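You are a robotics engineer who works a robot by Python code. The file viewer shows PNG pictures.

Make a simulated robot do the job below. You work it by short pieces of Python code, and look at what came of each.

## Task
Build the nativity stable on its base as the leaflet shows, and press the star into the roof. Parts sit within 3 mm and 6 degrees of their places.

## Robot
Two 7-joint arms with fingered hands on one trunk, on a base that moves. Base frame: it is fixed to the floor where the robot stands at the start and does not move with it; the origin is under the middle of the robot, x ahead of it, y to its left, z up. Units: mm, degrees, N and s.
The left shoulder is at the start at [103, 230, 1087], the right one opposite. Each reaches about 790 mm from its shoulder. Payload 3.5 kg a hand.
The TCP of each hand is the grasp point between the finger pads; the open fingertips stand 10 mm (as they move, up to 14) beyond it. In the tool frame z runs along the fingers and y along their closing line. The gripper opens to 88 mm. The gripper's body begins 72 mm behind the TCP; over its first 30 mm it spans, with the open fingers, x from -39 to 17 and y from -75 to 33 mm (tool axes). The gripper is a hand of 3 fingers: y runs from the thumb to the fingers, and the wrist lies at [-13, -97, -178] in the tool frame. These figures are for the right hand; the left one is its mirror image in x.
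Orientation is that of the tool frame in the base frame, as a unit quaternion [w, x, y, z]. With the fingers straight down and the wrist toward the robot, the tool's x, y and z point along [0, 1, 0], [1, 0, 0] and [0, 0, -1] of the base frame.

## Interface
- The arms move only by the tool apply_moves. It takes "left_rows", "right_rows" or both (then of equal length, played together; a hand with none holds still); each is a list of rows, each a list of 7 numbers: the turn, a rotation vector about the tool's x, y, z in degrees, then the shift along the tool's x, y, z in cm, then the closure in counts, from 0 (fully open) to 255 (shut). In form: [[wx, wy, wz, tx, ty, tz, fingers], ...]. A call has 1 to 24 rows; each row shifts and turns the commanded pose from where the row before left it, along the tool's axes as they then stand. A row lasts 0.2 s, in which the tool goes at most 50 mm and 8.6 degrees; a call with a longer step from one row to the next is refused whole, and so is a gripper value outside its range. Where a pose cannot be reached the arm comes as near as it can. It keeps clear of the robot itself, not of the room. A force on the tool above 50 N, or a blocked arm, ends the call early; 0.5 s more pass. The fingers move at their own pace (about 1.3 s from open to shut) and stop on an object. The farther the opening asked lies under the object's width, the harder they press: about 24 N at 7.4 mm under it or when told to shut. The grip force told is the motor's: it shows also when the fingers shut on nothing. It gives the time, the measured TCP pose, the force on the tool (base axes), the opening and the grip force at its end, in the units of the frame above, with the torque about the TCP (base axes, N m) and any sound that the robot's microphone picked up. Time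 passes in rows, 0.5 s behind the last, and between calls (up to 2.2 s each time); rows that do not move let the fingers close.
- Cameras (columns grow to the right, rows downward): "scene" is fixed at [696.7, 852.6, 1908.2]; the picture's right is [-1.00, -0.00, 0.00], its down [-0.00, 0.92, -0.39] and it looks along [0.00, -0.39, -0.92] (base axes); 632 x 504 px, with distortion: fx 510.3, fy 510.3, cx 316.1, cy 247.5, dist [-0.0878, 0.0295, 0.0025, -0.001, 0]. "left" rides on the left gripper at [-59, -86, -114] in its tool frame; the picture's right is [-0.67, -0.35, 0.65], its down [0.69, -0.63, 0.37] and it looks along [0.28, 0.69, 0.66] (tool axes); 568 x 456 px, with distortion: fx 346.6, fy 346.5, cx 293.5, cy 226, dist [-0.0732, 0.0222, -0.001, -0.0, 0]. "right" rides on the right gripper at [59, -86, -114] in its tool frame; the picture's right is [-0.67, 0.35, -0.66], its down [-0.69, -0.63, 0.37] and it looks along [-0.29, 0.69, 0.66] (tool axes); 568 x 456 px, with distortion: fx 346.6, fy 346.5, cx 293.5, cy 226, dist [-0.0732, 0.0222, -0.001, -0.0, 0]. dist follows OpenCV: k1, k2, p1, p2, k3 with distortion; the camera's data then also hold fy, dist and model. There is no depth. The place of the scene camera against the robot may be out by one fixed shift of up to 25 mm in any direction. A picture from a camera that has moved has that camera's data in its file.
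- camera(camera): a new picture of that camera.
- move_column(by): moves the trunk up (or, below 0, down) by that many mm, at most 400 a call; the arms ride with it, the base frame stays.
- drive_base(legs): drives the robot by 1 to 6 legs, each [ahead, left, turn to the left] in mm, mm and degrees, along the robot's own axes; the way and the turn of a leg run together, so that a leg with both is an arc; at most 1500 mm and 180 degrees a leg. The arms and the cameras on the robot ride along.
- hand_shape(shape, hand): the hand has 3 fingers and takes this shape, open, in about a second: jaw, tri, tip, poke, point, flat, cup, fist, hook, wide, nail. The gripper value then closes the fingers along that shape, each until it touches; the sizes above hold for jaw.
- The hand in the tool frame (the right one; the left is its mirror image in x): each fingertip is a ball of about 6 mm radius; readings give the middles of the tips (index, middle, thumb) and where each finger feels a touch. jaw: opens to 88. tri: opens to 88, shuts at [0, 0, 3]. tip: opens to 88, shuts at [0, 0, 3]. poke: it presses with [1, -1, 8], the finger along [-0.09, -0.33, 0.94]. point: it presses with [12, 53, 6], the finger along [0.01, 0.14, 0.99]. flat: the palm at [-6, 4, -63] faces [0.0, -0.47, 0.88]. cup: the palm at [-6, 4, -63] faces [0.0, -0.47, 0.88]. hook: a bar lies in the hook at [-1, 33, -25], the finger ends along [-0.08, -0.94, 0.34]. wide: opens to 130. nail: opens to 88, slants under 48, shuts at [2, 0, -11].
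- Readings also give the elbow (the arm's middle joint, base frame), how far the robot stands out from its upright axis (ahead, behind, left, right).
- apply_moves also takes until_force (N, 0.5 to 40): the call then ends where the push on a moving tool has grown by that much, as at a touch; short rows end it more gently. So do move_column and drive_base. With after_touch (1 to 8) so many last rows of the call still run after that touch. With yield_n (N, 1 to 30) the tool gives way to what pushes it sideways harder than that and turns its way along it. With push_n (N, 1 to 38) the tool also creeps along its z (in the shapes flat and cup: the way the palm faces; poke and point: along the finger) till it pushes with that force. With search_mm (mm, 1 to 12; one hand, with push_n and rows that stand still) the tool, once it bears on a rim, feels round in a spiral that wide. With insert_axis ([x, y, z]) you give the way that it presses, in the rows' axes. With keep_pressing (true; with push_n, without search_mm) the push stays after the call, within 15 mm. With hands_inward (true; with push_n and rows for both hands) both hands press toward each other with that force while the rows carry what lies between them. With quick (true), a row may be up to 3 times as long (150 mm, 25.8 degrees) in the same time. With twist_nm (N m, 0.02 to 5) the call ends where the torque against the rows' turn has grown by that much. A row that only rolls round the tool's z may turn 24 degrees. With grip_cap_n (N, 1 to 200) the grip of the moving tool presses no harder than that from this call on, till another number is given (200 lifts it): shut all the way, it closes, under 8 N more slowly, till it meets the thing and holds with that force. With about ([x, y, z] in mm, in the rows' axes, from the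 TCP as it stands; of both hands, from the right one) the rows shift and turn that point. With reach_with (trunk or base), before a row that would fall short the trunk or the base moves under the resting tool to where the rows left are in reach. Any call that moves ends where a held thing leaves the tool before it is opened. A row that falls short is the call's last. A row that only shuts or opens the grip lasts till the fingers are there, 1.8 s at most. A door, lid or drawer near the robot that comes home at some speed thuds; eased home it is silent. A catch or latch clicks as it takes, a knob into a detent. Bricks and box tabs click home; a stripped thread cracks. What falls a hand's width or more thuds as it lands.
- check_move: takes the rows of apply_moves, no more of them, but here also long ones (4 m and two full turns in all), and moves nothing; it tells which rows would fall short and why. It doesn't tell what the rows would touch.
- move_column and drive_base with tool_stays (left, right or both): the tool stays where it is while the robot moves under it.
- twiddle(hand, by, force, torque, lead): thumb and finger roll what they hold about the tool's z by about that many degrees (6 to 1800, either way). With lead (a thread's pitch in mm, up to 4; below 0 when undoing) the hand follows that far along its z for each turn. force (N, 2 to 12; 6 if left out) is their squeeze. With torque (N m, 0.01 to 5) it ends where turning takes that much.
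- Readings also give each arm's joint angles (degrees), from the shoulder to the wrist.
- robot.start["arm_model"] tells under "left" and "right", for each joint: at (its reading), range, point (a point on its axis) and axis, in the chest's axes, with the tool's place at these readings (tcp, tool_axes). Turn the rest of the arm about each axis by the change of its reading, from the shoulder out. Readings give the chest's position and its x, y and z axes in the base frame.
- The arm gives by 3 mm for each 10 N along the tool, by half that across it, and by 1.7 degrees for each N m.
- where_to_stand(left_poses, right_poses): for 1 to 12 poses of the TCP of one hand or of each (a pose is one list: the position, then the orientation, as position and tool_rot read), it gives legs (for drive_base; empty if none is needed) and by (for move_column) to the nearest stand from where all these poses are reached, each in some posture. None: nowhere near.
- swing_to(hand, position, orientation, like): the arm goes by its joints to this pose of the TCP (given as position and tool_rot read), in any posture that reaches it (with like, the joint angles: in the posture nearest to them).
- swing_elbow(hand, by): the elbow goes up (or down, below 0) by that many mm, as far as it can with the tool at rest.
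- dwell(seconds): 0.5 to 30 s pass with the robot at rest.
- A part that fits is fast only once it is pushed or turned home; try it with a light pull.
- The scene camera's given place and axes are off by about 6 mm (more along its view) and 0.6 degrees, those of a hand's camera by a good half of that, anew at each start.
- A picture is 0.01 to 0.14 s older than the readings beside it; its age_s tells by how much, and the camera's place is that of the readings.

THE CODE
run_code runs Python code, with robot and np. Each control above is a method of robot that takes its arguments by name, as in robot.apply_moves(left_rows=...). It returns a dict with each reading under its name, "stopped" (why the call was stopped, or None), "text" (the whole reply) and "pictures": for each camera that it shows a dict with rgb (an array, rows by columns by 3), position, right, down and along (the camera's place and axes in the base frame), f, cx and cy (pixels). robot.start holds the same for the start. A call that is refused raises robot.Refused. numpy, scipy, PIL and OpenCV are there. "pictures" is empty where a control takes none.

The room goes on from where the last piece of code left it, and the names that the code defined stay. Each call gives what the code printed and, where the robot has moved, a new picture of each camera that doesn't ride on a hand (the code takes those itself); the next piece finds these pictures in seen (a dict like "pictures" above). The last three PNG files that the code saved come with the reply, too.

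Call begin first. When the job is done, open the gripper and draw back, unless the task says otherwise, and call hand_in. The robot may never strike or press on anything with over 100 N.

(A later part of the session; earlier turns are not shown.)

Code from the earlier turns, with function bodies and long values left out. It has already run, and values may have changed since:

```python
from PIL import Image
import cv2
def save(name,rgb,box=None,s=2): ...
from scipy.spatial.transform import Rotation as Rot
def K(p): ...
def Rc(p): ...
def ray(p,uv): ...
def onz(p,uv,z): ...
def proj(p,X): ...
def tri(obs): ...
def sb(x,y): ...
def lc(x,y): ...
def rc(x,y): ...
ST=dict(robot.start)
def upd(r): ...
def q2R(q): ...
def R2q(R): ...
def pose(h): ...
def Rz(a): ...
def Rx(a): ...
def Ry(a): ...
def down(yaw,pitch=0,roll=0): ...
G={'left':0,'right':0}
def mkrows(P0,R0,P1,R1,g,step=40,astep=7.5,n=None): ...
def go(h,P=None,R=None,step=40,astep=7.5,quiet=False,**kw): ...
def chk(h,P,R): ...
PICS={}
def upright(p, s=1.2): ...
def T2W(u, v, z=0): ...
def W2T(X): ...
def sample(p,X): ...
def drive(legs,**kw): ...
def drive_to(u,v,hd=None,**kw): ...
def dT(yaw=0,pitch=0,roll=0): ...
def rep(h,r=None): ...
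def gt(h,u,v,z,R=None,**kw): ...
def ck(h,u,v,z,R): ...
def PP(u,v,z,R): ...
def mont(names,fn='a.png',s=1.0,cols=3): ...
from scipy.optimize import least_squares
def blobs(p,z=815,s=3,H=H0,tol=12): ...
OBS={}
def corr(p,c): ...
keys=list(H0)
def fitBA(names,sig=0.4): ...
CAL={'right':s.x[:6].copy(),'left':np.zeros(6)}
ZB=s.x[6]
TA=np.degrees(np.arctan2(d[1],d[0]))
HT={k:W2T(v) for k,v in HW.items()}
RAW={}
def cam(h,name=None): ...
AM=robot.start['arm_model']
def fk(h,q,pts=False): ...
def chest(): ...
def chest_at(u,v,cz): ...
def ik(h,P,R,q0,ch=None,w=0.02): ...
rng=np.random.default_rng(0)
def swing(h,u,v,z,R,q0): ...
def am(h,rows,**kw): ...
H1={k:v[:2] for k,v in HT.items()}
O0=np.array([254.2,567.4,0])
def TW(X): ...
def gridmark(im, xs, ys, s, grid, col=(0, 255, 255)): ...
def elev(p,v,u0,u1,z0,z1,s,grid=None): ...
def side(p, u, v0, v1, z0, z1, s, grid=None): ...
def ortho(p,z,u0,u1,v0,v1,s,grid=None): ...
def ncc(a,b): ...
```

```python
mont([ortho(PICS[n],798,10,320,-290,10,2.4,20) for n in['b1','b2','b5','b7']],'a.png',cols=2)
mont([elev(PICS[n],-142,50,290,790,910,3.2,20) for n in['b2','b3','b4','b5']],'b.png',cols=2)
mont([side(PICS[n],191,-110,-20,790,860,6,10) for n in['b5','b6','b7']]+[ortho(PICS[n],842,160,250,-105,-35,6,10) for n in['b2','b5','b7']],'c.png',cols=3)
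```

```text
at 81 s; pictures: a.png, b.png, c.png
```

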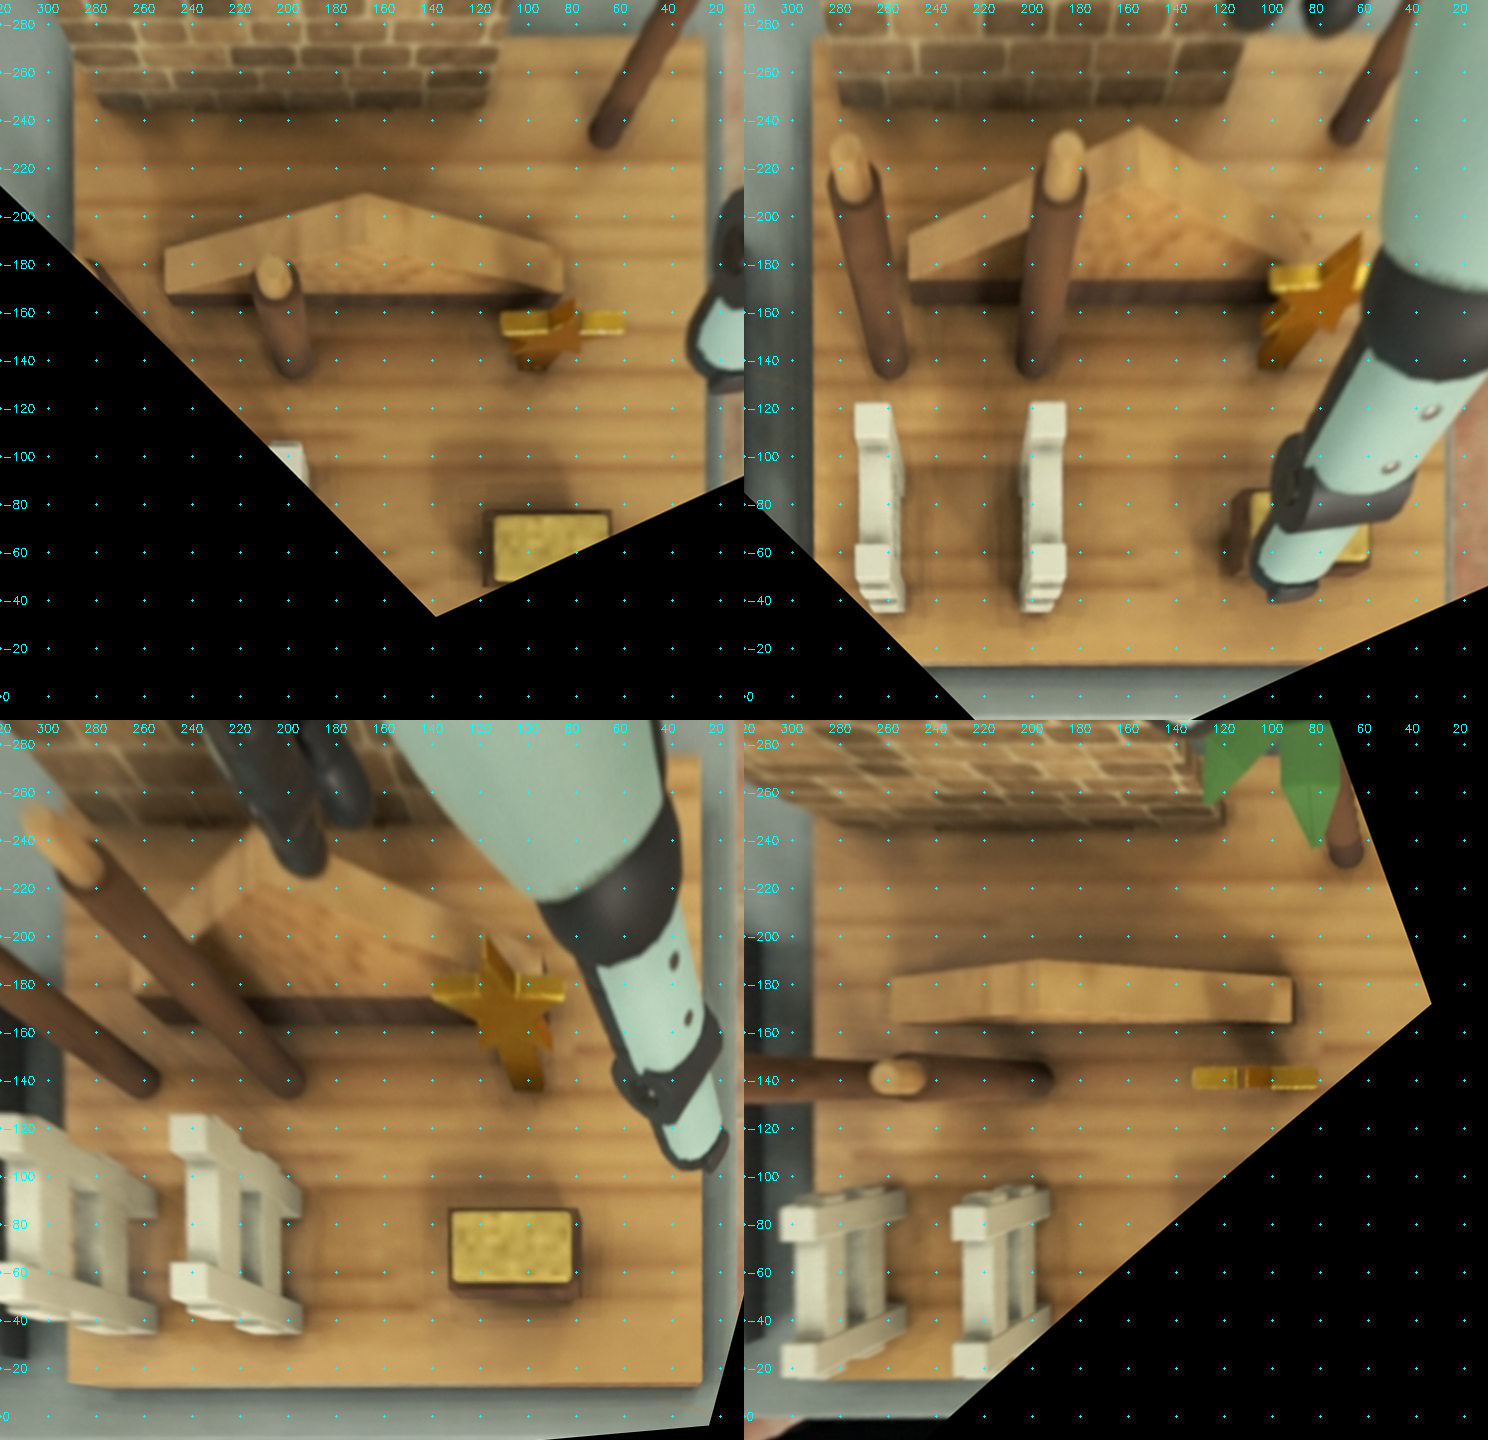

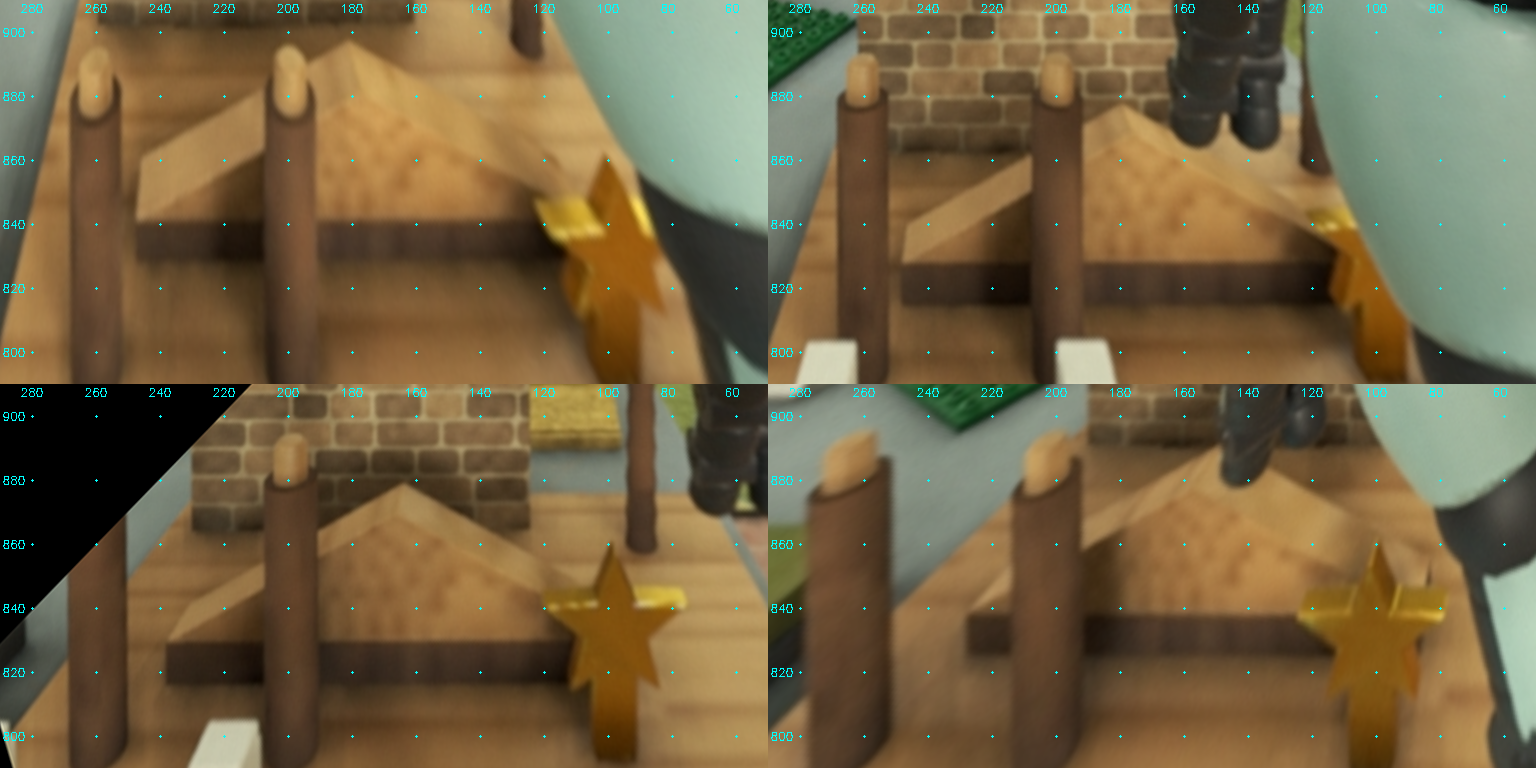

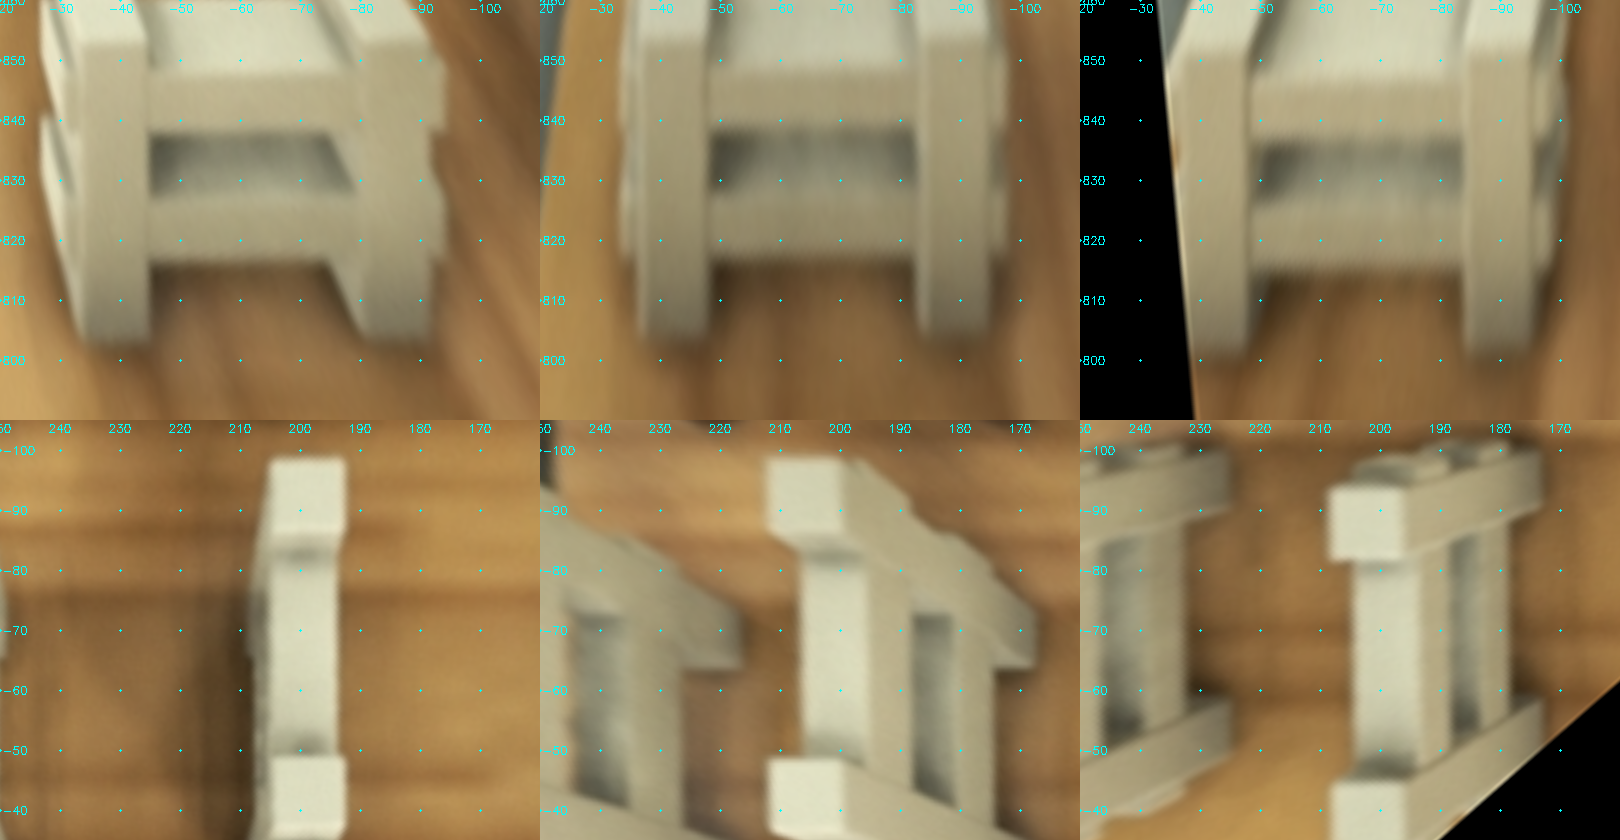

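```python
def iks(h,u,v,z,R,n=12,ch=None):
    rg=np.array(AM[h]['range']);out=[]
    for i in range(n):
        q,e,m=ik(h,T2W(u,v,z),R,rng.uniform(rg[:,0]*.7,rg[:,1]*.8),ch)
        if e<1 and not any(np.abs(q-o[0]).max()<25 for o in out): out.append((q,m))
    for q,m in sorted(out,key=lambda o:-o[1]):
        c,Rch=chest() if ch is None else ch;print('   ',np.round(q).astype(int),'m%.0f'%m,'elbow',np.round(W2T(c+Rch@fk(h,q,True)[2][3])))
print(ST['left_joint angles'])
for t in[(780,-100,1100,0,0),(570,-120,930,0,0),(560,-130,900,-50,0),(660,-130,850,-70,25),(650,-170,850,-50,25)]:
    print(t);iks('left',*t[:3],dT(*t[3:]))
```

```text
[39.0, 43.7, 5.4, 135.2, 132.9, 164.2, 144.7]
(780, -100, 1100, 0, 0)
    [ -32  130   42  123 -111   55 -131] m17 elbow [ 967.  209. 1362.]
    [  52   82  -25  128  101 -102   88] m16 elbow [1013.  163. 1200.]
    [ 105   96  -91  130 -126   73 -136] m14 elbow [1003.  190. 1311.]
    [142 -15 135 129 -48 -80 -65] m8 elbow [ 534.   98. 1350.]
    [  78  -23   59  130   27 -164   15] m0 elbow [ 580.   49. 1092.]
(570, -120, 930, 0, 0)
    [  43   24  -40  116   61 -128  103] m28 elbow [818.  86. 984.]
    [ 77  45 -80 117  70 -99 124] m27 elbow [ 863.   13. 1156.]
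    [ 27  -8 -17 115 119 128 153] m15 elbow [678. 173. 920.]
(560, -130, 900, -50, 0)
    [ 61  48 -64 107  73 -63  41] m37 elbow [ 899.   51. 1097.]
    [  96   50 -109  108 -135   30 -134] m29 elbow [ 863.   11. 1240.]
    [ 105   45 -122  107   47  -21   79] m25 elbow [ 831.    5. 1278.]
    [  42   33  -38  107 -158   86  162] m6 elbow [ 861.   92. 1000.]
(660, -130, 850, -70, 25)
    [ 23  42 -24  92 113 -61 -46] m51 elbow [924. 181. 979.]
    [ 49  63 -70  94 -39  28  83] m50 elbow [ 971.  119. 1100.]
    [  20   31  -11   92 -116   76   97] m48 elbow [883. 193. 944.]
    [  78   63 -114   94 -133  -30 -138] m31 elbow [ 940.   62. 1183.]
    [ 92 -14 137  93  89 140 -19] m9 elbow [ 604.   21. 1130.]
    [ 37 -18  51  93 152 146  32] m5 elbow [648. 144. 944.]
(650, -170, 850, -50, 25)
    [ 51  61 -74  98  66  -4   5] m46 elbow [ 962.  109. 1099.]
    [ 54  62 -78  98  15  -2  57] m46 elbow [ 961.  102. 1110.]
    [ 19   3  12  96  76 -86 -31] m26 elbow [752. 203. 903.]
    [ 96 -19 141  97 119 117   7] m4 elbow [ 577.   33. 1139.]
at 81 s; pictures: none, as the robot has not moved
```

```python
q,e,m=ik('left',T2W(680,-100,1100),dT(-25),np.array([75,70,-70,120,85,-75,70.]));print(q,e,m)
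r=swing('left',680,-100,1100,dT(-25),q)
gt('left',580,-120,930,dT(0)); cam('left','l0')
gt('left',560,-110,890,dT(10,-10)); cam('left','l1')
gt('left',540,-130,900,dT(-45)); cam('left','l2')
gt('left',540,-150,920,dT(-85)); cam('left','l3')
gt('left',570,-140,920,dT(-60,20)); cam('left','l4')
gt('left',570,-130,920,dT(-20,0,20)); cam('left','l5')
gt('left',560,-130,920,dT(-20,0,-20)); cam('left','l6')
gt('left',640,-150,860,dT(-70,20)); cam('left','l7')
print(ST['left_joint angles'],W2T(ST['left_elbow']))
mont(['l%d'%i for i in range(8)],cols=4,s=.75)
```

```text
[ 69.02  74.58 -42.71 127.35 101.49 -89.45  71.03] 0.00496709697929421 16.645157407900655
ik [ 65.85  72.29 -38.33 127.19 102.04 -93.36  71.75] 0.0019813205221293675 16.813066027839554
left T [ 680.02 -101.15 1100.  ] yaw -25.0 z [   -1.     3. -1000.] F [ 0.1  -0.02  0.8 ] Tq [-0.02, -0.03, -0.01] open 87.8 grip 0.1 | stop: None
[67.2, 73.3, -39.7, 128.0, 102.1, -92.4, 72.3] elbow [ 982.63  104.26 1204.7 ]
left T [ 581.17 -116.76  930.6 ] yaw 0.1 z [    2.    -4. -1000.] F [-0.12 -0.49  0.1 ] Tq [0.0, 0.01, 0.02] open 87.8 grip 0.0 | stop: None
left T [ 561.59 -110.98  888.9 ] yaw 9.9 z [ -26.  174. -984.] F [ 0.36 -0.19 -0.9 ] Tq [0.01, 0.0, -0.02] open 87.8 grip 0.0 | stop: None
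left T [ 537.28 -132.16  900.3 ] yaw -44.8 z [   -7.    -1. -1000.] F [-0.49  0.94 -0.6 ] Tq [0.0, -0.01, 0.0] open 87.8 grip 0.0 | stop: None
left T [ 538.71 -149.31  920.9 ] yaw -85.1 z [    2.     1. -1000.] F [-0.49  0.12 -0.6 ] Tq [0.0, -0.02, 0.01] open 87.8 grip 0.0 | stop: None
left T [ 571.94 -141.15  920.4 ] yaw -60.4 z [-297. -170. -940.] F [-0.07  0.12 -0.4 ] Tq [0.01, 0.01, -0.04] open 87.8 grip 0.1 | stop: None
left T [ 568.3 -128.4  918.4] yaw -19.4 z [ 320. -114. -941.] F [-0.58 -0.68  0.5 ] Tq [0.01, -0.03, 0.05] open 87.8 grip 0.0 | stop: None
left T [ 560.61 -131.14  920.7 ] yaw -20.1 z [-315.  121. -941.] F [ 0.41  0.   -0.7 ] Tq [-0.02, 0.02, 0.02] open 87.8 grip 0.0 | stop: None
left T [ 640.75 -150.76  861.7 ] yaw -69.9 z [-326. -118. -938.] F [-0.24 -0.15  0.1 ] Tq [0.0, 0.0, 0.0] open 87.8 grip 0.1 | stop: None
[31.2, 43.8, -30.6, 92.4, 107.9, -58.7, -36.6] [922.19 146.83 999.1 ]
at 100 s; pictures: scene, a.png
```

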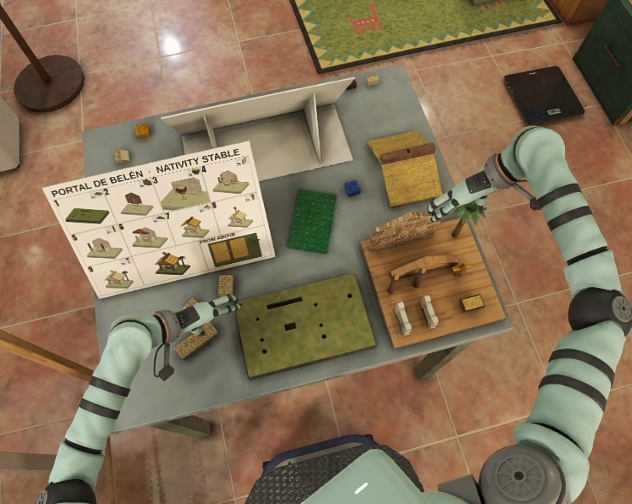

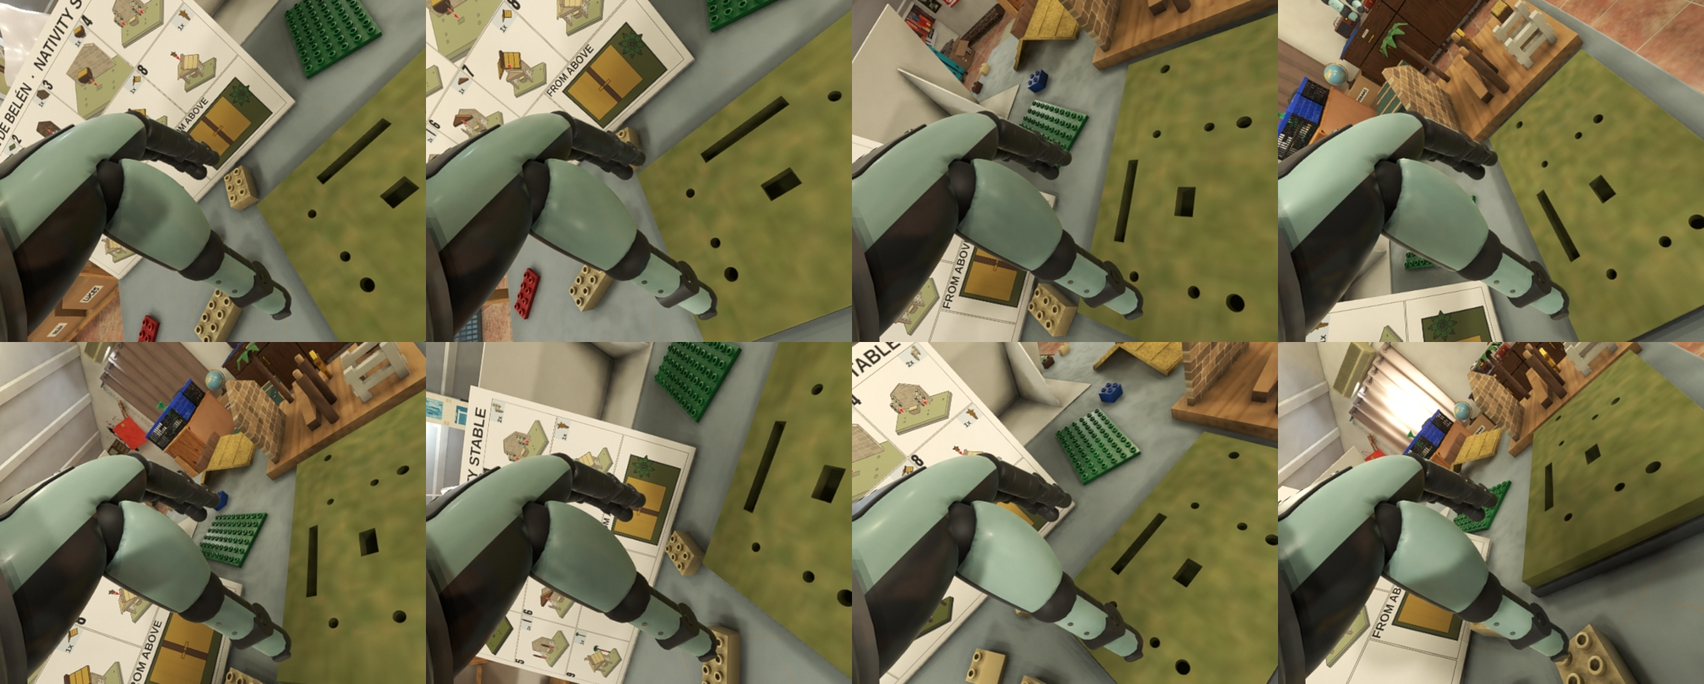

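```python
for i in range(8):
    n='l%d'%i;OBS[n]=blobs(RAW[n],z=ZB,H=H1,tol=12);print(n,list(OBS[n]))
names=['r%d'%i for i in range(12)]+['s%d'%i for i in range(4)]+['l%d'%i for i in range(8)]
def res(x):
    c={'right':x[:6],'left':x[6:12]};z=x[12];P={k:T2W(x[13+2*i],x[14+2*i],z) for i,k in enumerate(keys)};r=[]
    for j,n in enumerate(names):
        d=x[31+6*j:37+6*j]
        q=corr(RAW[n],c[RAW[n]['hand']]+d)
        ks=list(OBS[n])
        if ks: r+=list(((proj(q,np.array([P[k] for k in ks]))-np.array([OBS[n][k][0] for k in ks]))/0.3).ravel())
        r+=list(d[:3]/0.4)+list(d[3:]/0.12)
    for cc in c.values(): r+=list(cc[:3]/3.5)+list(cc[3:]/0.4)
    return np.array(r)
x0=np.r_[CAL['right'],np.zeros(6),ZB,np.array([H1[k] for k in keys]).ravel(),np.zeros(6*len(names))]
s=least_squares(res,x0);print(s.x[:6],s.x[6:12],s.x[12],np.sqrt(np.mean(s.fun**2)));print(dict(zip(keys,s.x[13:31].reshape(-1,2))))
print(s.x[31:].reshape(-1,6).std(0)); print(np.sqrt(np.diag(np.linalg.inv(s.jac.T@s.jac)))[:15])
```

```text
l0 ['slot', 'FL1', 'man', 'FL2', 'PL']
l1 ['slot', 'FL1', 'FR1', 'man', 'FL2', 'PL']
l2 ['slot', 'palm', 'FL1', 'FR1', 'man', 'FR2', 'FL2', 'PR', 'PL']
l3 ['slot', 'palm', 'FL1', 'FR1', 'man', 'FL2', 'FR2', 'PR']
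l4 ['slot', 'palm', 'FR1', 'FL1', 'man', 'FR2', 'FL2', 'PR']
l5 ['slot', 'FR1', 'FL1', 'man', 'FL2']
l6 ['slot', 'palm', 'FR1', 'man', 'FL2', 'FR2', 'PL']
l7 ['slot', 'palm', 'FL1', 'FR1', 'man', 'FL2', 'FR2', 'PL', 'PR']
[ 2.53  1.94 -1.24 -0.16  0.46  0.06] [-1.79  1.51  5.11 -0.13  0.01 -0.04] 806.2942573436865 0.4422038213133177
{'FL1': array([ 565.64, -146.8 ]), 'FL2': array([565.48, -98.61]), 'PL': array([565.39, -72.58]), 'FR1': array([ 433.13, -147.29]), 'FR2': array([433.07, -99.08]), 'PR': array([432.93, -73.  ]), 'palm': array([ 353.68, -148.65]), 'man': array([ 499.35, -112.91]), 'slot': array([ 499.62, -168.16])}
[0.23 0.22 0.32 0.07 0.07 0.05]
[0.56 0.5  0.6  0.11 0.09 0.1  0.62 0.5  0.59 0.12 0.1  0.1  0.62 0.28 0.29]
at 100 s; pictures: none, as the robot has not moved
```

```python
CA=CAL['right'].copy();CB=s.x[:6].copy();CLB=s.x[6:12].copy();sB=s
def draw(p,items,box,s=6):
    im=np.array(Image.fromarray(p['rgb']).crop(box).resize(((box[2]-box[0])*s,(box[3]-box[1])*s),Image.BICUBIC))
    for uv,rad,col in items:
        c=(np.array(uv)-box[:2]+.5)*s-.5;cv2.circle(im,tuple(np.round(c).astype(int)),int(rad*s),col,1,cv2.LINE_AA)
    return im
out=[]
for n,cs,tips,boxes in[('s3',[CA,CB],ST['right_fingertips'],[(275,180,355,260),(175,355,255,435)]),('l2',[np.zeros(6),CLB],ST['left_fingertips'],[(230,175,310,255),(330,360,410,440)])]:
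    it=[]
    for c,col in zip(cs,[(255,0,0),(0,255,255)]):
        q=corr(RAW[n],c)
        for t in tips:
            X=q['tcp']+q['R']@np.array(t);it.append((proj(q,X)[0],6*346.6/((X-q['position'])@q['along']),col))
    out+=[draw(RAW[n],it,b,5) for b in boxes]
mont(out,cols=4)
```

```text
at 100 s; pictures: a.png
```

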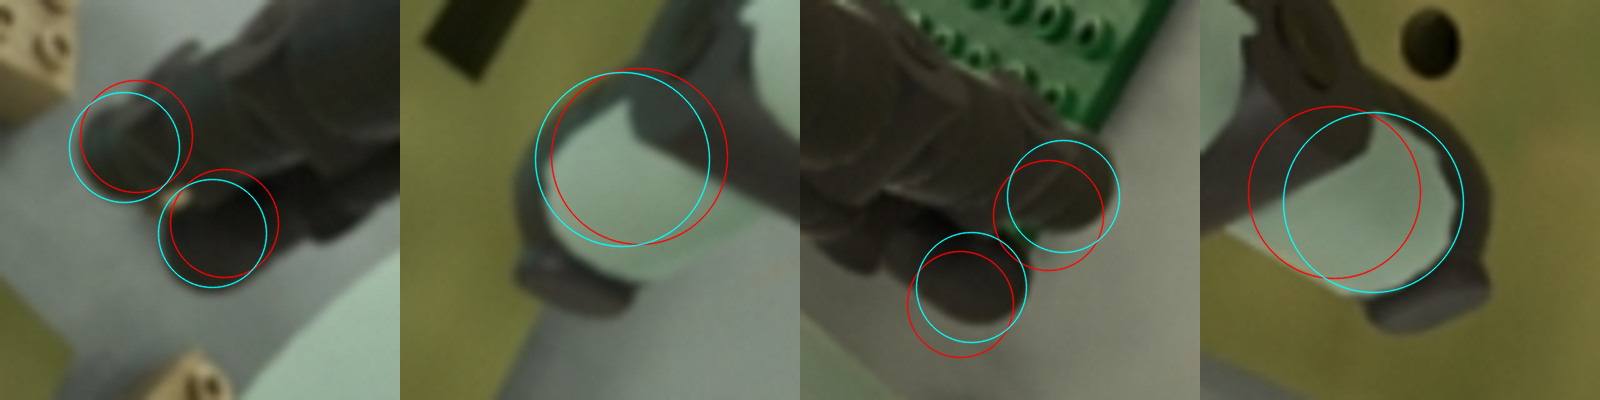

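```python
CAL={'right':CB,'left':CLB}; ZB=sB.x[12]
HT={k:np.r_[sB.x[13+2*i:15+2*i],ZB] for i,k in enumerate(keys)};H1={k:v[:2] for k,v in HT.items()}
for n in RAW: PICS[n]=corr(RAW[n],CAL[RAW[n]['hand']])
gt('left',680,-130,920,dT(-70,20))
gt('right',200,-230,1010,dT(0)); cam('right','w0')
gt('right',150,-300,1010,dT(0)); cam('right','w1')
for pr in[('b1','b3'),('b0','b3'),('b0','b2'),('w0','b3'),('w0','b4')]:
    vs=np.arange(-270,-210,0.25);c=[ncc(*[elev(PICS[n],v,190,250,850,890,2) for n in pr]) for v in vs];print(pr,vs[np.argmax(c)],np.max(c))
mont([ortho(PICS[n],898,100,300,-290,-210,3.8,10) for n in['b0','b7','w0','w1']]+[elev(PICS[n],-246,100,300,875,955,3.8,10) for n in['b2','b3']],cols=2)
```

```text
left T [ 678.14 -129.12  917.9 ] yaw -70.4 z [-315. -119. -942.] F [-0.37  0.61  0.1 ] Tq [-0.02, 0.0, 0.0] open 87.8 grip 0.2 | stop: None
right T [ 199.4  -231.59 1011.7 ] yaw -0.0 z [   -0.    -2. -1000.] F [ 0.34  0.53 -0.3 ] Tq [-0.02, -0.03, 0.02] open 87.8 grip 0.0 | stop: None
right T [ 149.37 -298.84 1007.8 ] yaw -0.0 z [    0.     4. -1000.] F [ 0.49 -0.53  0.7 ] Tq [-0.02, 0.0, 0.01] open 87.8 grip 0.0 | stop: None
('b1', 'b3') -244.75 0.579337723081531
('b0', 'b3') -243.75 0.7486092663663978
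('b0', 'b2') -242.5 0.7281419927469949
('w0', 'b3') -245.25 0.8809159153069307
('w0', 'b4') -245.0 0.31993402185897457
at 105 s; pictures: scene, a.png
```

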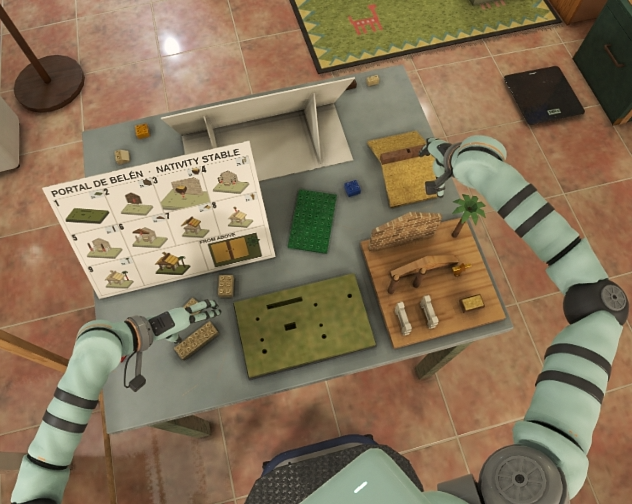

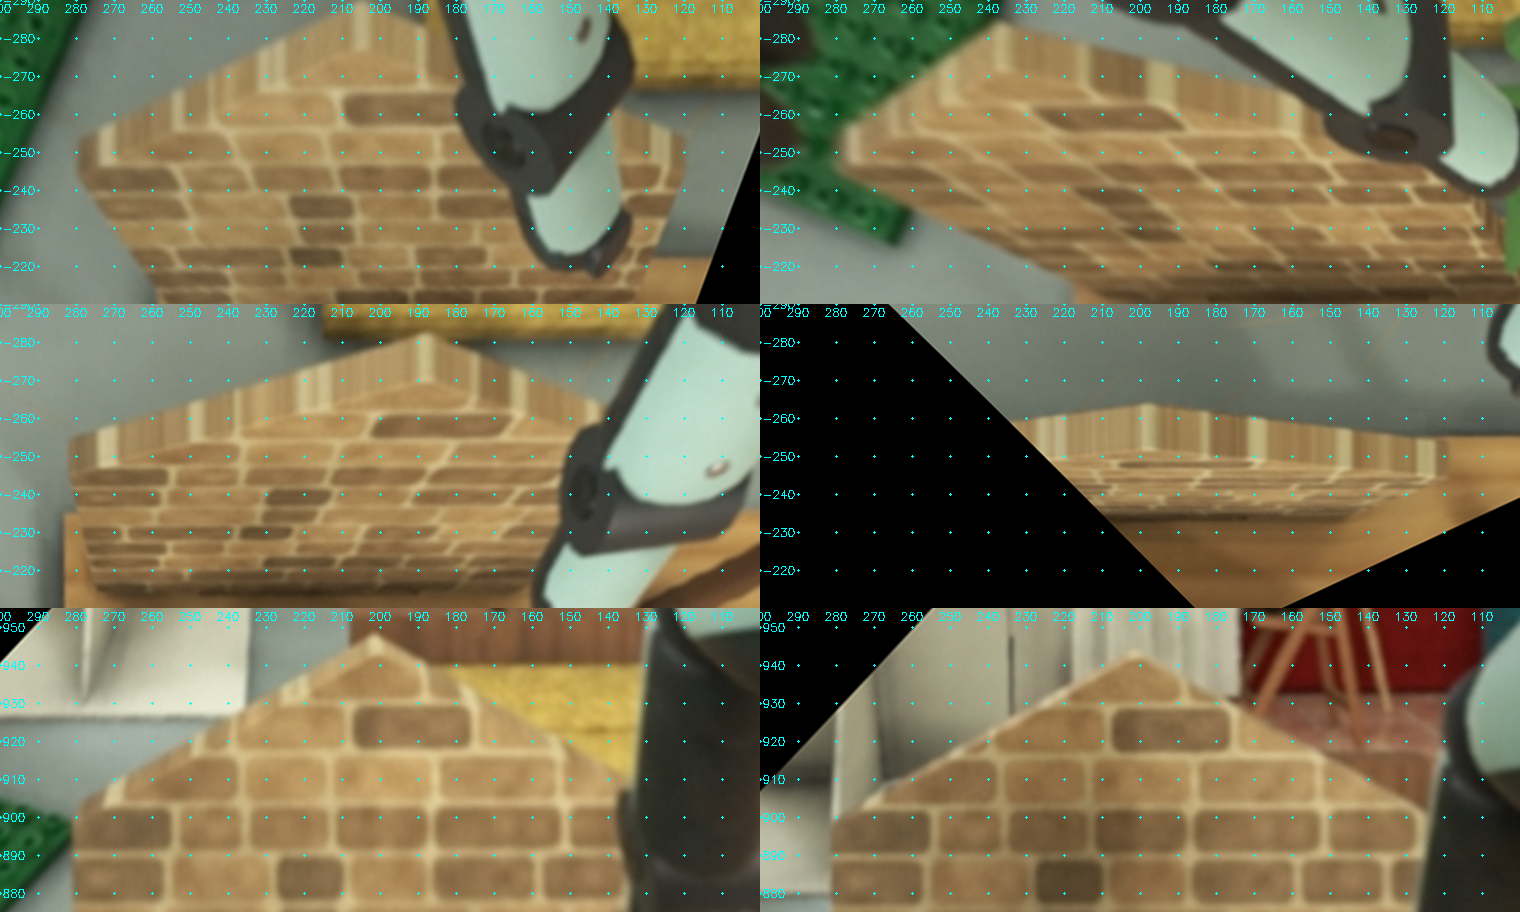

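```python
def grip(h,c,**kw):
    G[h]=c; r=am(h,[[0,0,0,0,0,0,c]],**kw); rep(h); return r
def fine(h,u,v,z,R,tol=0.5,n=2,**kw):
    r=gt(h,u,v,z,R,quiet=True,**kw)
    for i in range(n):
        if r['stopped']: break
        P,Rn=pose(h)
        if np.linalg.norm(P-T2W(u,v,z))<tol and np.degrees(Rot.from_matrix(Rn.T@R).magnitude())<0.25: break
        r=gt(h,u,v,z,R,quiet=True)
    rep(h); return r
gt('right',200.5,-250,985,dT(0))
grip('right',130); print(ST['right_fingertips'])
fine('right',200.5,-250,960,dT(0))
gt('right',200.5,-250,914,dT(0),step=10,until_force=4)
fine('right',200.5,-250,914,dT(0))
cam('right','wg0');cam('left','wg0l');mont(['wg0','wg0l'],cols=2,s=1.4)
```

```text
right T [ 202.45 -249.24  983.2 ] yaw -0.0 z [   -4.    -2. -1000.] F [-0.51 -0.8   0.6 ] Tq [0.0, -0.02, 0.03] open 87.8 grip 0.0 | stop: None
right T [ 202.57 -249.58  983.5 ] yaw -0.0 z [   -2.     0. -1000.] F [-0.39  0.1   0.7 ] Tq [-0.01, 0.03, 0.0] open 42.6 grip 0.1 | stop: None
[[5.3, 27.0, 2.9], [-8.4, 27.8, 3.3], [0.1, -26.4, 1.9]]
right T [ 201.77 -249.9   959.1 ] yaw -0.2 z [    0.     0. -1000.] F [ 0.32 -0.39 -0.5 ] Tq [0.0, 0.0, 0.0] open 43.1 grip 0.1 | stop: None
right T [ 199.17 -248.74  914.8 ] yaw -0.2 z [    0.     0. -1000.] F [-0.    0.41 -0.4 ] Tq [0.02, -0.02, -0.01] open 43.1 grip 0.0 | stop: None
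right T [ 200.63 -249.92  913.5 ] yaw 0.1 z [   -3.    -6. -1000.] F [ 0.51 -0.02 -0.1 ] Tq [-0.01, -0.01, 0.02] open 43.1 grip 0.1 | stop: None
at 113 s; pictures: scene, a.png
```

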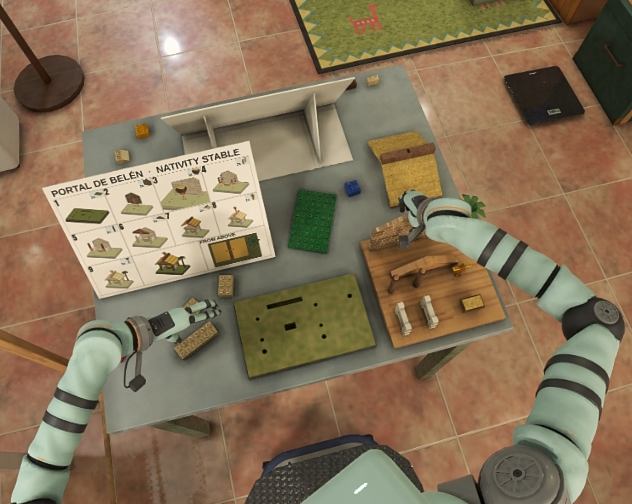

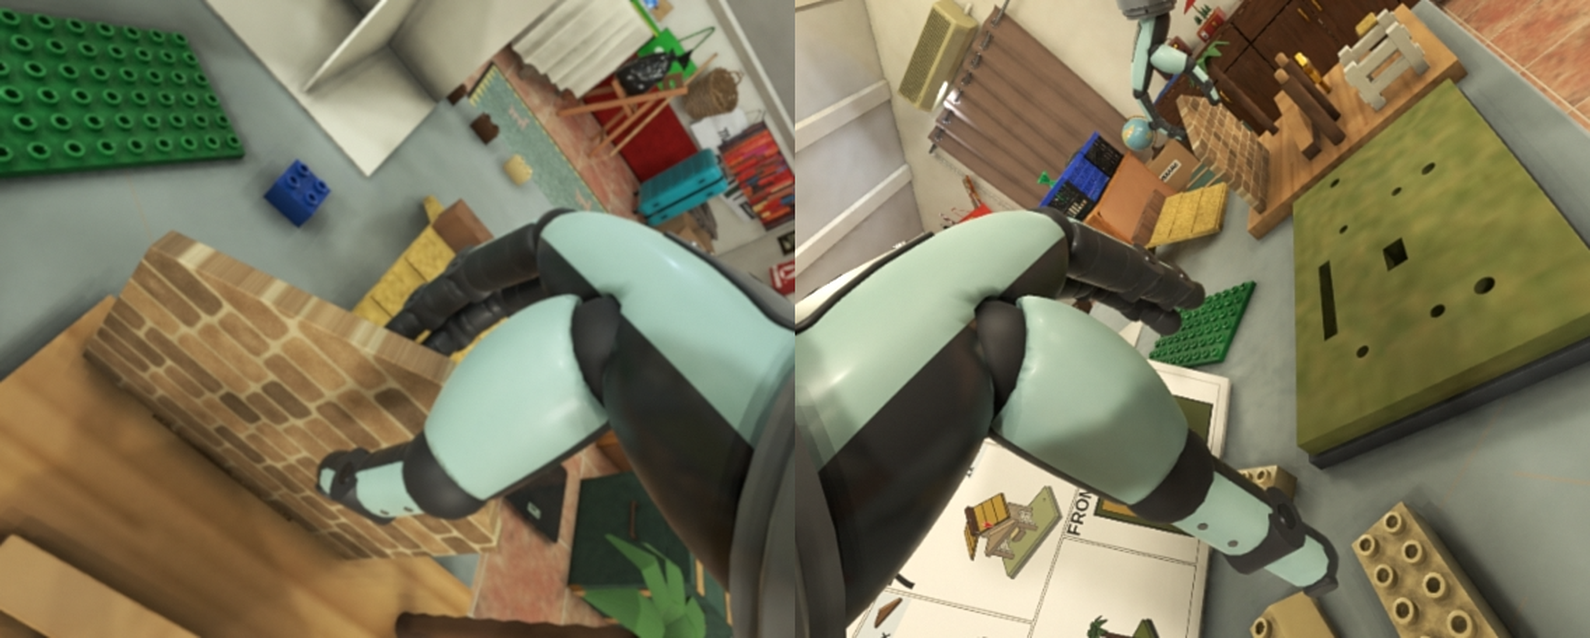

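```python
def still(h,n=3,**kw):
    r=am(h,[[0,0,0,0,0,0,G[h]]]*n,**kw); rep(h); return r
grip('right',200); r=grip('right',255); r=still('right'); print(ST['right_fingertips'])
print([k for k in r if 'right' in k])
cam('right','wg1'); Pg,Rg=pose('right')
mont(['wg0','wg1'],cols=2,s=1.4)
```

```text
right T [ 200.78 -250.58  913.4 ] yaw 0.1 z [   -3.    -6. -1000.] F [ 0.75 -1.11  0.1 ] Tq [-0.04, -0.01, 0.01] open 17.2 grip 0.0 | stop: None
  > right_touch: [[5.1, 4.6, 3.7], [-10.2, 5.0, 3.2], [0.2, -4.8, 1.3]]
right T [ 200.63 -251.16  914.8 ] yaw 0.1 z [   -3.    -6. -1000.] F [ 0.37 -1.02 -0.4 ] Tq [-0.03, -0.01, 0.02] open 4.2 grip 23.9 | stop: None
  > right_touch: [[4.7, 4.7, 2.6], [-9.3, 4.7, 3.1], [0.1, -4.9, 1.9]]
right T [ 200.63 -251.16  914.9 ] yaw 0.1 z [   -3.    -6. -1000.] F [0.82 0.   0.3 ] Tq [-0.04, -0.02, 0.01] open 4.1 grip 24.4 | stop: None
[[5.5, 8.9, 3.4], [-8.5, 7.8, 3.7], [0.1, -8.5, 2.2]]
['right_position', 'right_tool_rot', 'right_ft_force', 'right_mean force', 'right_ft_torque', 'right_opening', 'right_grip_force', 'right_shape', 'right_fingertips', 'right_touch', 'right_joint angles', 'right_elbow', "right joints allow a turn about the tool's z of"]
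at 116 s; pictures: scene, a.png
```

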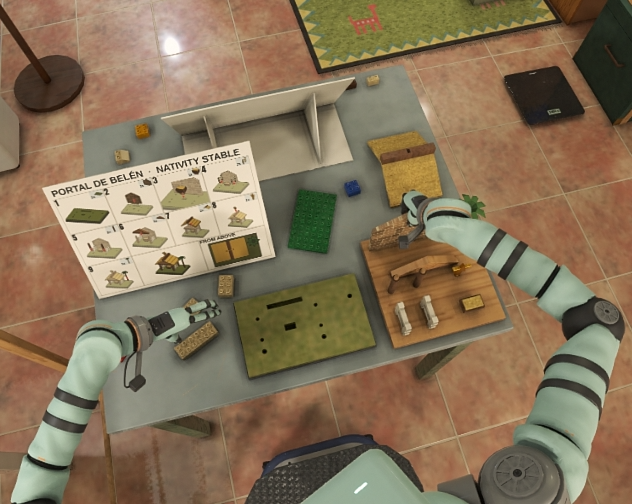

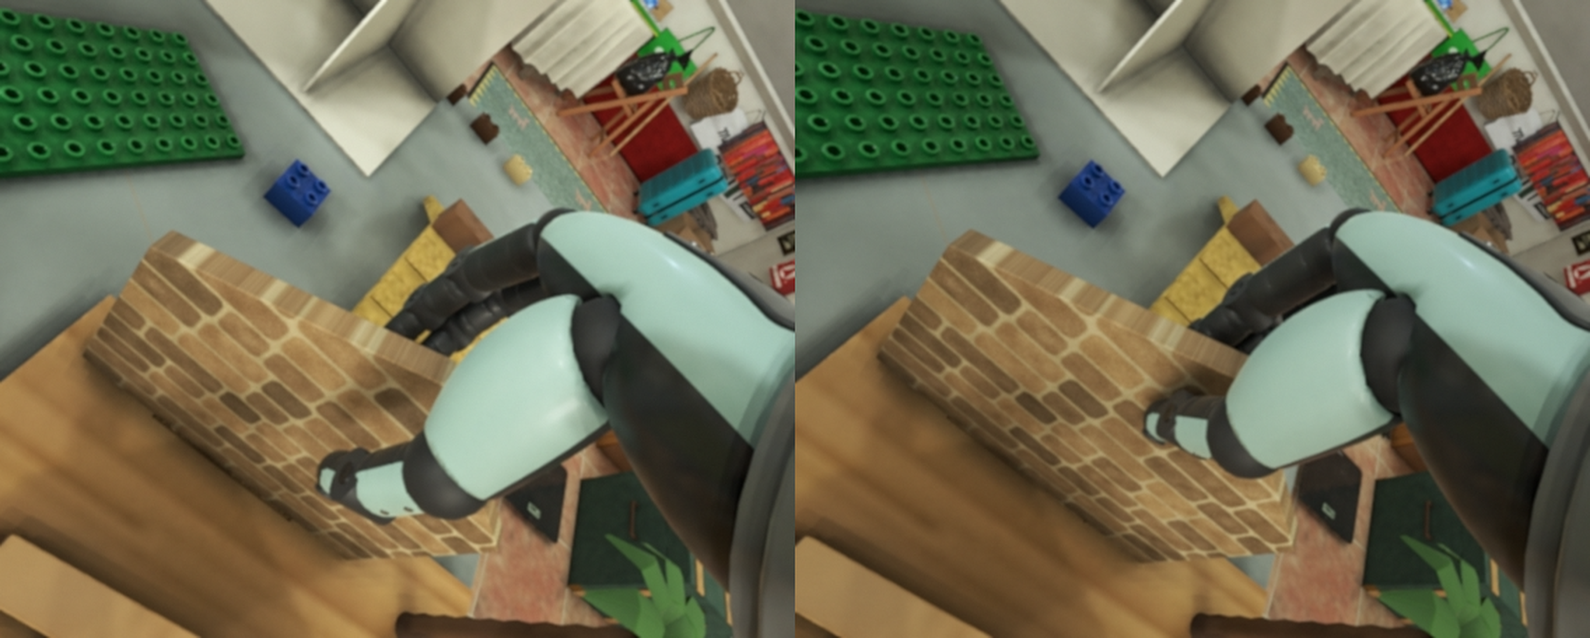

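```python
def rel(h,d,n=None,step=10,**kw):
    P0,R0=pose(h); rows=mkrows(P0,R0,P0+Rz(TA)@np.array(d,float),R0,G[h],step,n=n)
    r=am(h,rows,**kw); rep(h); return r
rel('right',[0,0,6],step=2,until_force=10)
rel('right',[0,0,14],step=3,until_force=10)
cam('right','wg2')
rel('right',[0,0,30],step=10); r=still('right',4); print(r['right_mean force'])
cam('right','wg3')
mont(['wg2','wg3'],cols=2,s=1.4)
```

```text
> right_touch: [[4.3, 4.9, 2.7], [-8.2, 5.3, 2.7], [0.1, -5.4, 1.9]]
right T [ 199.15 -250.49  920.7 ] yaw 0.1 z [   -3.    -6. -1000.] F [-0.24 -0.97 -0.9 ] Tq [-0.04, 0.0, -0.03] open 4.1 grip 24.3 | stop: None
  > right_touch: [[4.8, 5.4, 3.2], [-9.0, 5.7, 3.0], [0.0, -5.0, 2.0]]
right T [ 200.82 -249.97  935.3 ] yaw 0.1 z [   -3.    -6. -1000.] F [ 0.17 -0.15 -1.5 ] Tq [-0.02, 0.0, 0.01] open 4.1 grip 23.9 | stop: None
  > right_touch: [[5.1, 5.4, 2.7], [-8.6, 4.9, 3.4], [0.1, -4.4, 1.2]]
right T [ 200.17 -249.71  965.5 ] yaw 0.1 z [   -3.    -6. -1000.] F [ 0.75  0.12 -1.7 ] Tq [-0.03, 0.01, 0.01] open 4.1 grip 23.6 | stop: None
  > right_touch: [[3.8, 4.9, 2.9], [-9.6, 5.7, 2.7], [0.0, -4.2, 1.6]]
right T [ 200.36 -249.76  965.4 ] yaw 0.1 z [   -3.    -6. -1000.] F [-0.61  0.05 -1.8 ] Tq [0.01, -0.02, 0.0] open 4.1 grip 24.0 | stop: None
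[0.27, -0.42, -1.16]
at 120 s; pictures: scene, a.png
```

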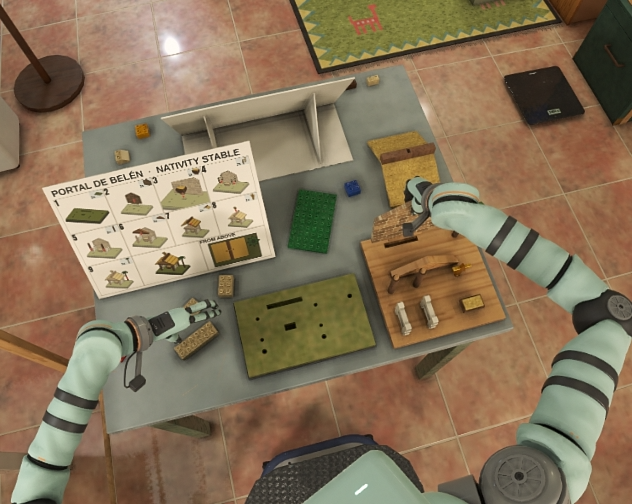

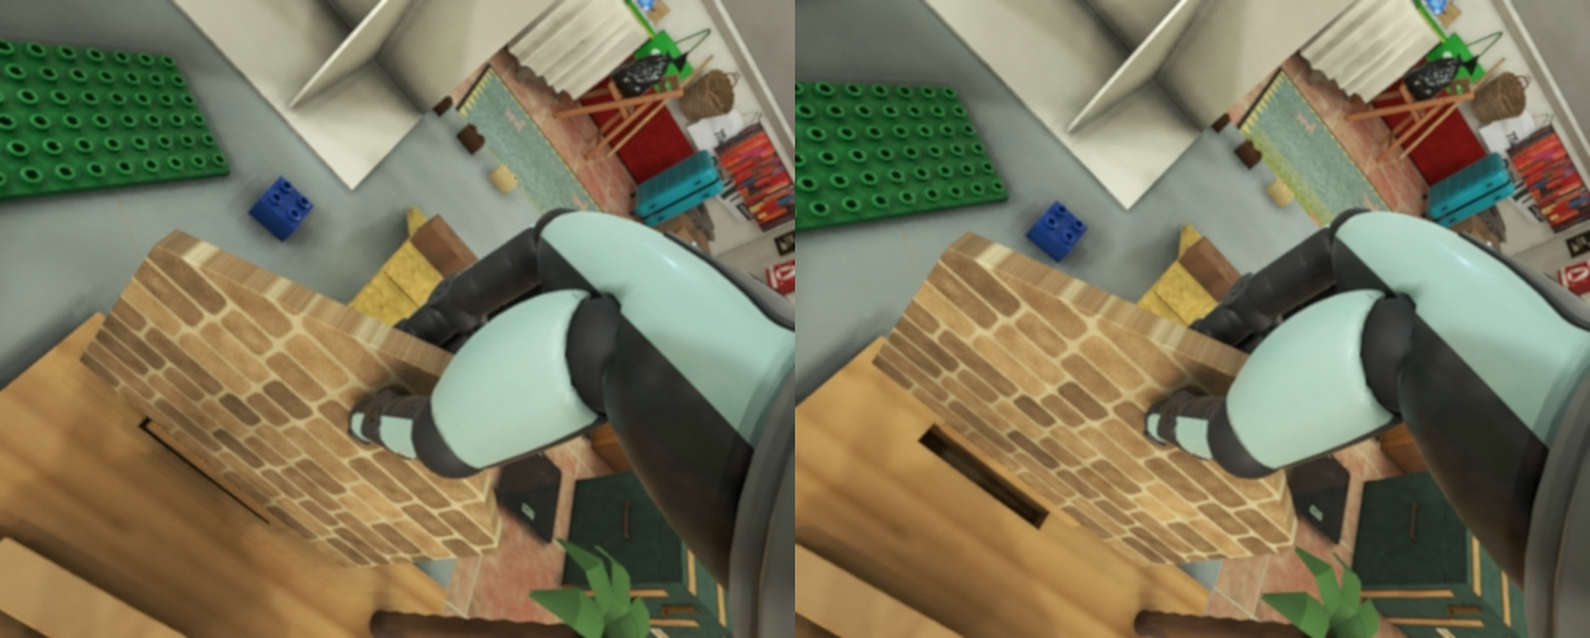

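```python
def am(h,rows,**kw):
    r=upd(robot.apply_moves(**{h+'_rows':rows},**kw))
    for ln in r['text'].split('\n'):
        k=ln.split(':')[0]
        if not(k.startswith('left_') or k.startswith('right_') or 'joints allow' in k or k in('clock','trunk travel left (down, up)','robot x, y, heading','stands out','chest position','chest axes')): print('  >',ln)
    return r
gt('right',400,-240,965,dT(0),step=25)
gt('right',499.6,-168.2,965,dT(0),step=25)
fine('right',499.6,-168.2,945,dT(0),step=10)
gt('left',690,-190,880,dT(-75,15))
cam('right','wp0');cam('left','wp0l');mont(['wp0','wp0l'],cols=2,s=1.5)
```

```text
right T [ 402.16 -241.09  967.7 ] yaw -0.3 z [    6.     1. -1000.] F [-0.12  0.34 -0.6 ] Tq [-0.04, 0.0, -0.06] open 3.2 grip 23.7 | stop: None
right T [ 496.57 -167.21  964.5 ] yaw 0.3 z [    2.    -0. -1000.] F [-0.39  0.1  -1.2 ] Tq [-0.01, 0.02, -0.01] open 2.8 grip 23.5 | stop: None
right T [ 498.32 -168.46  945.6 ] yaw 0.1 z [    2.     4. -1000.] F [ 0.99  0.68 -1.4 ] Tq [-0.01, 0.05, 0.01] open 3.3 grip 24.1 | stop: None
left T [ 689.98 -191.18  878.5 ] yaw -74.9 z [-250.  -66. -966.] F [ 0.15 -0.24  0.7 ] Tq [-0.04, 0.04, 0.02] open 87.8 grip 0.1 | stop: None
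at 128 s; pictures: scene, a.png
```

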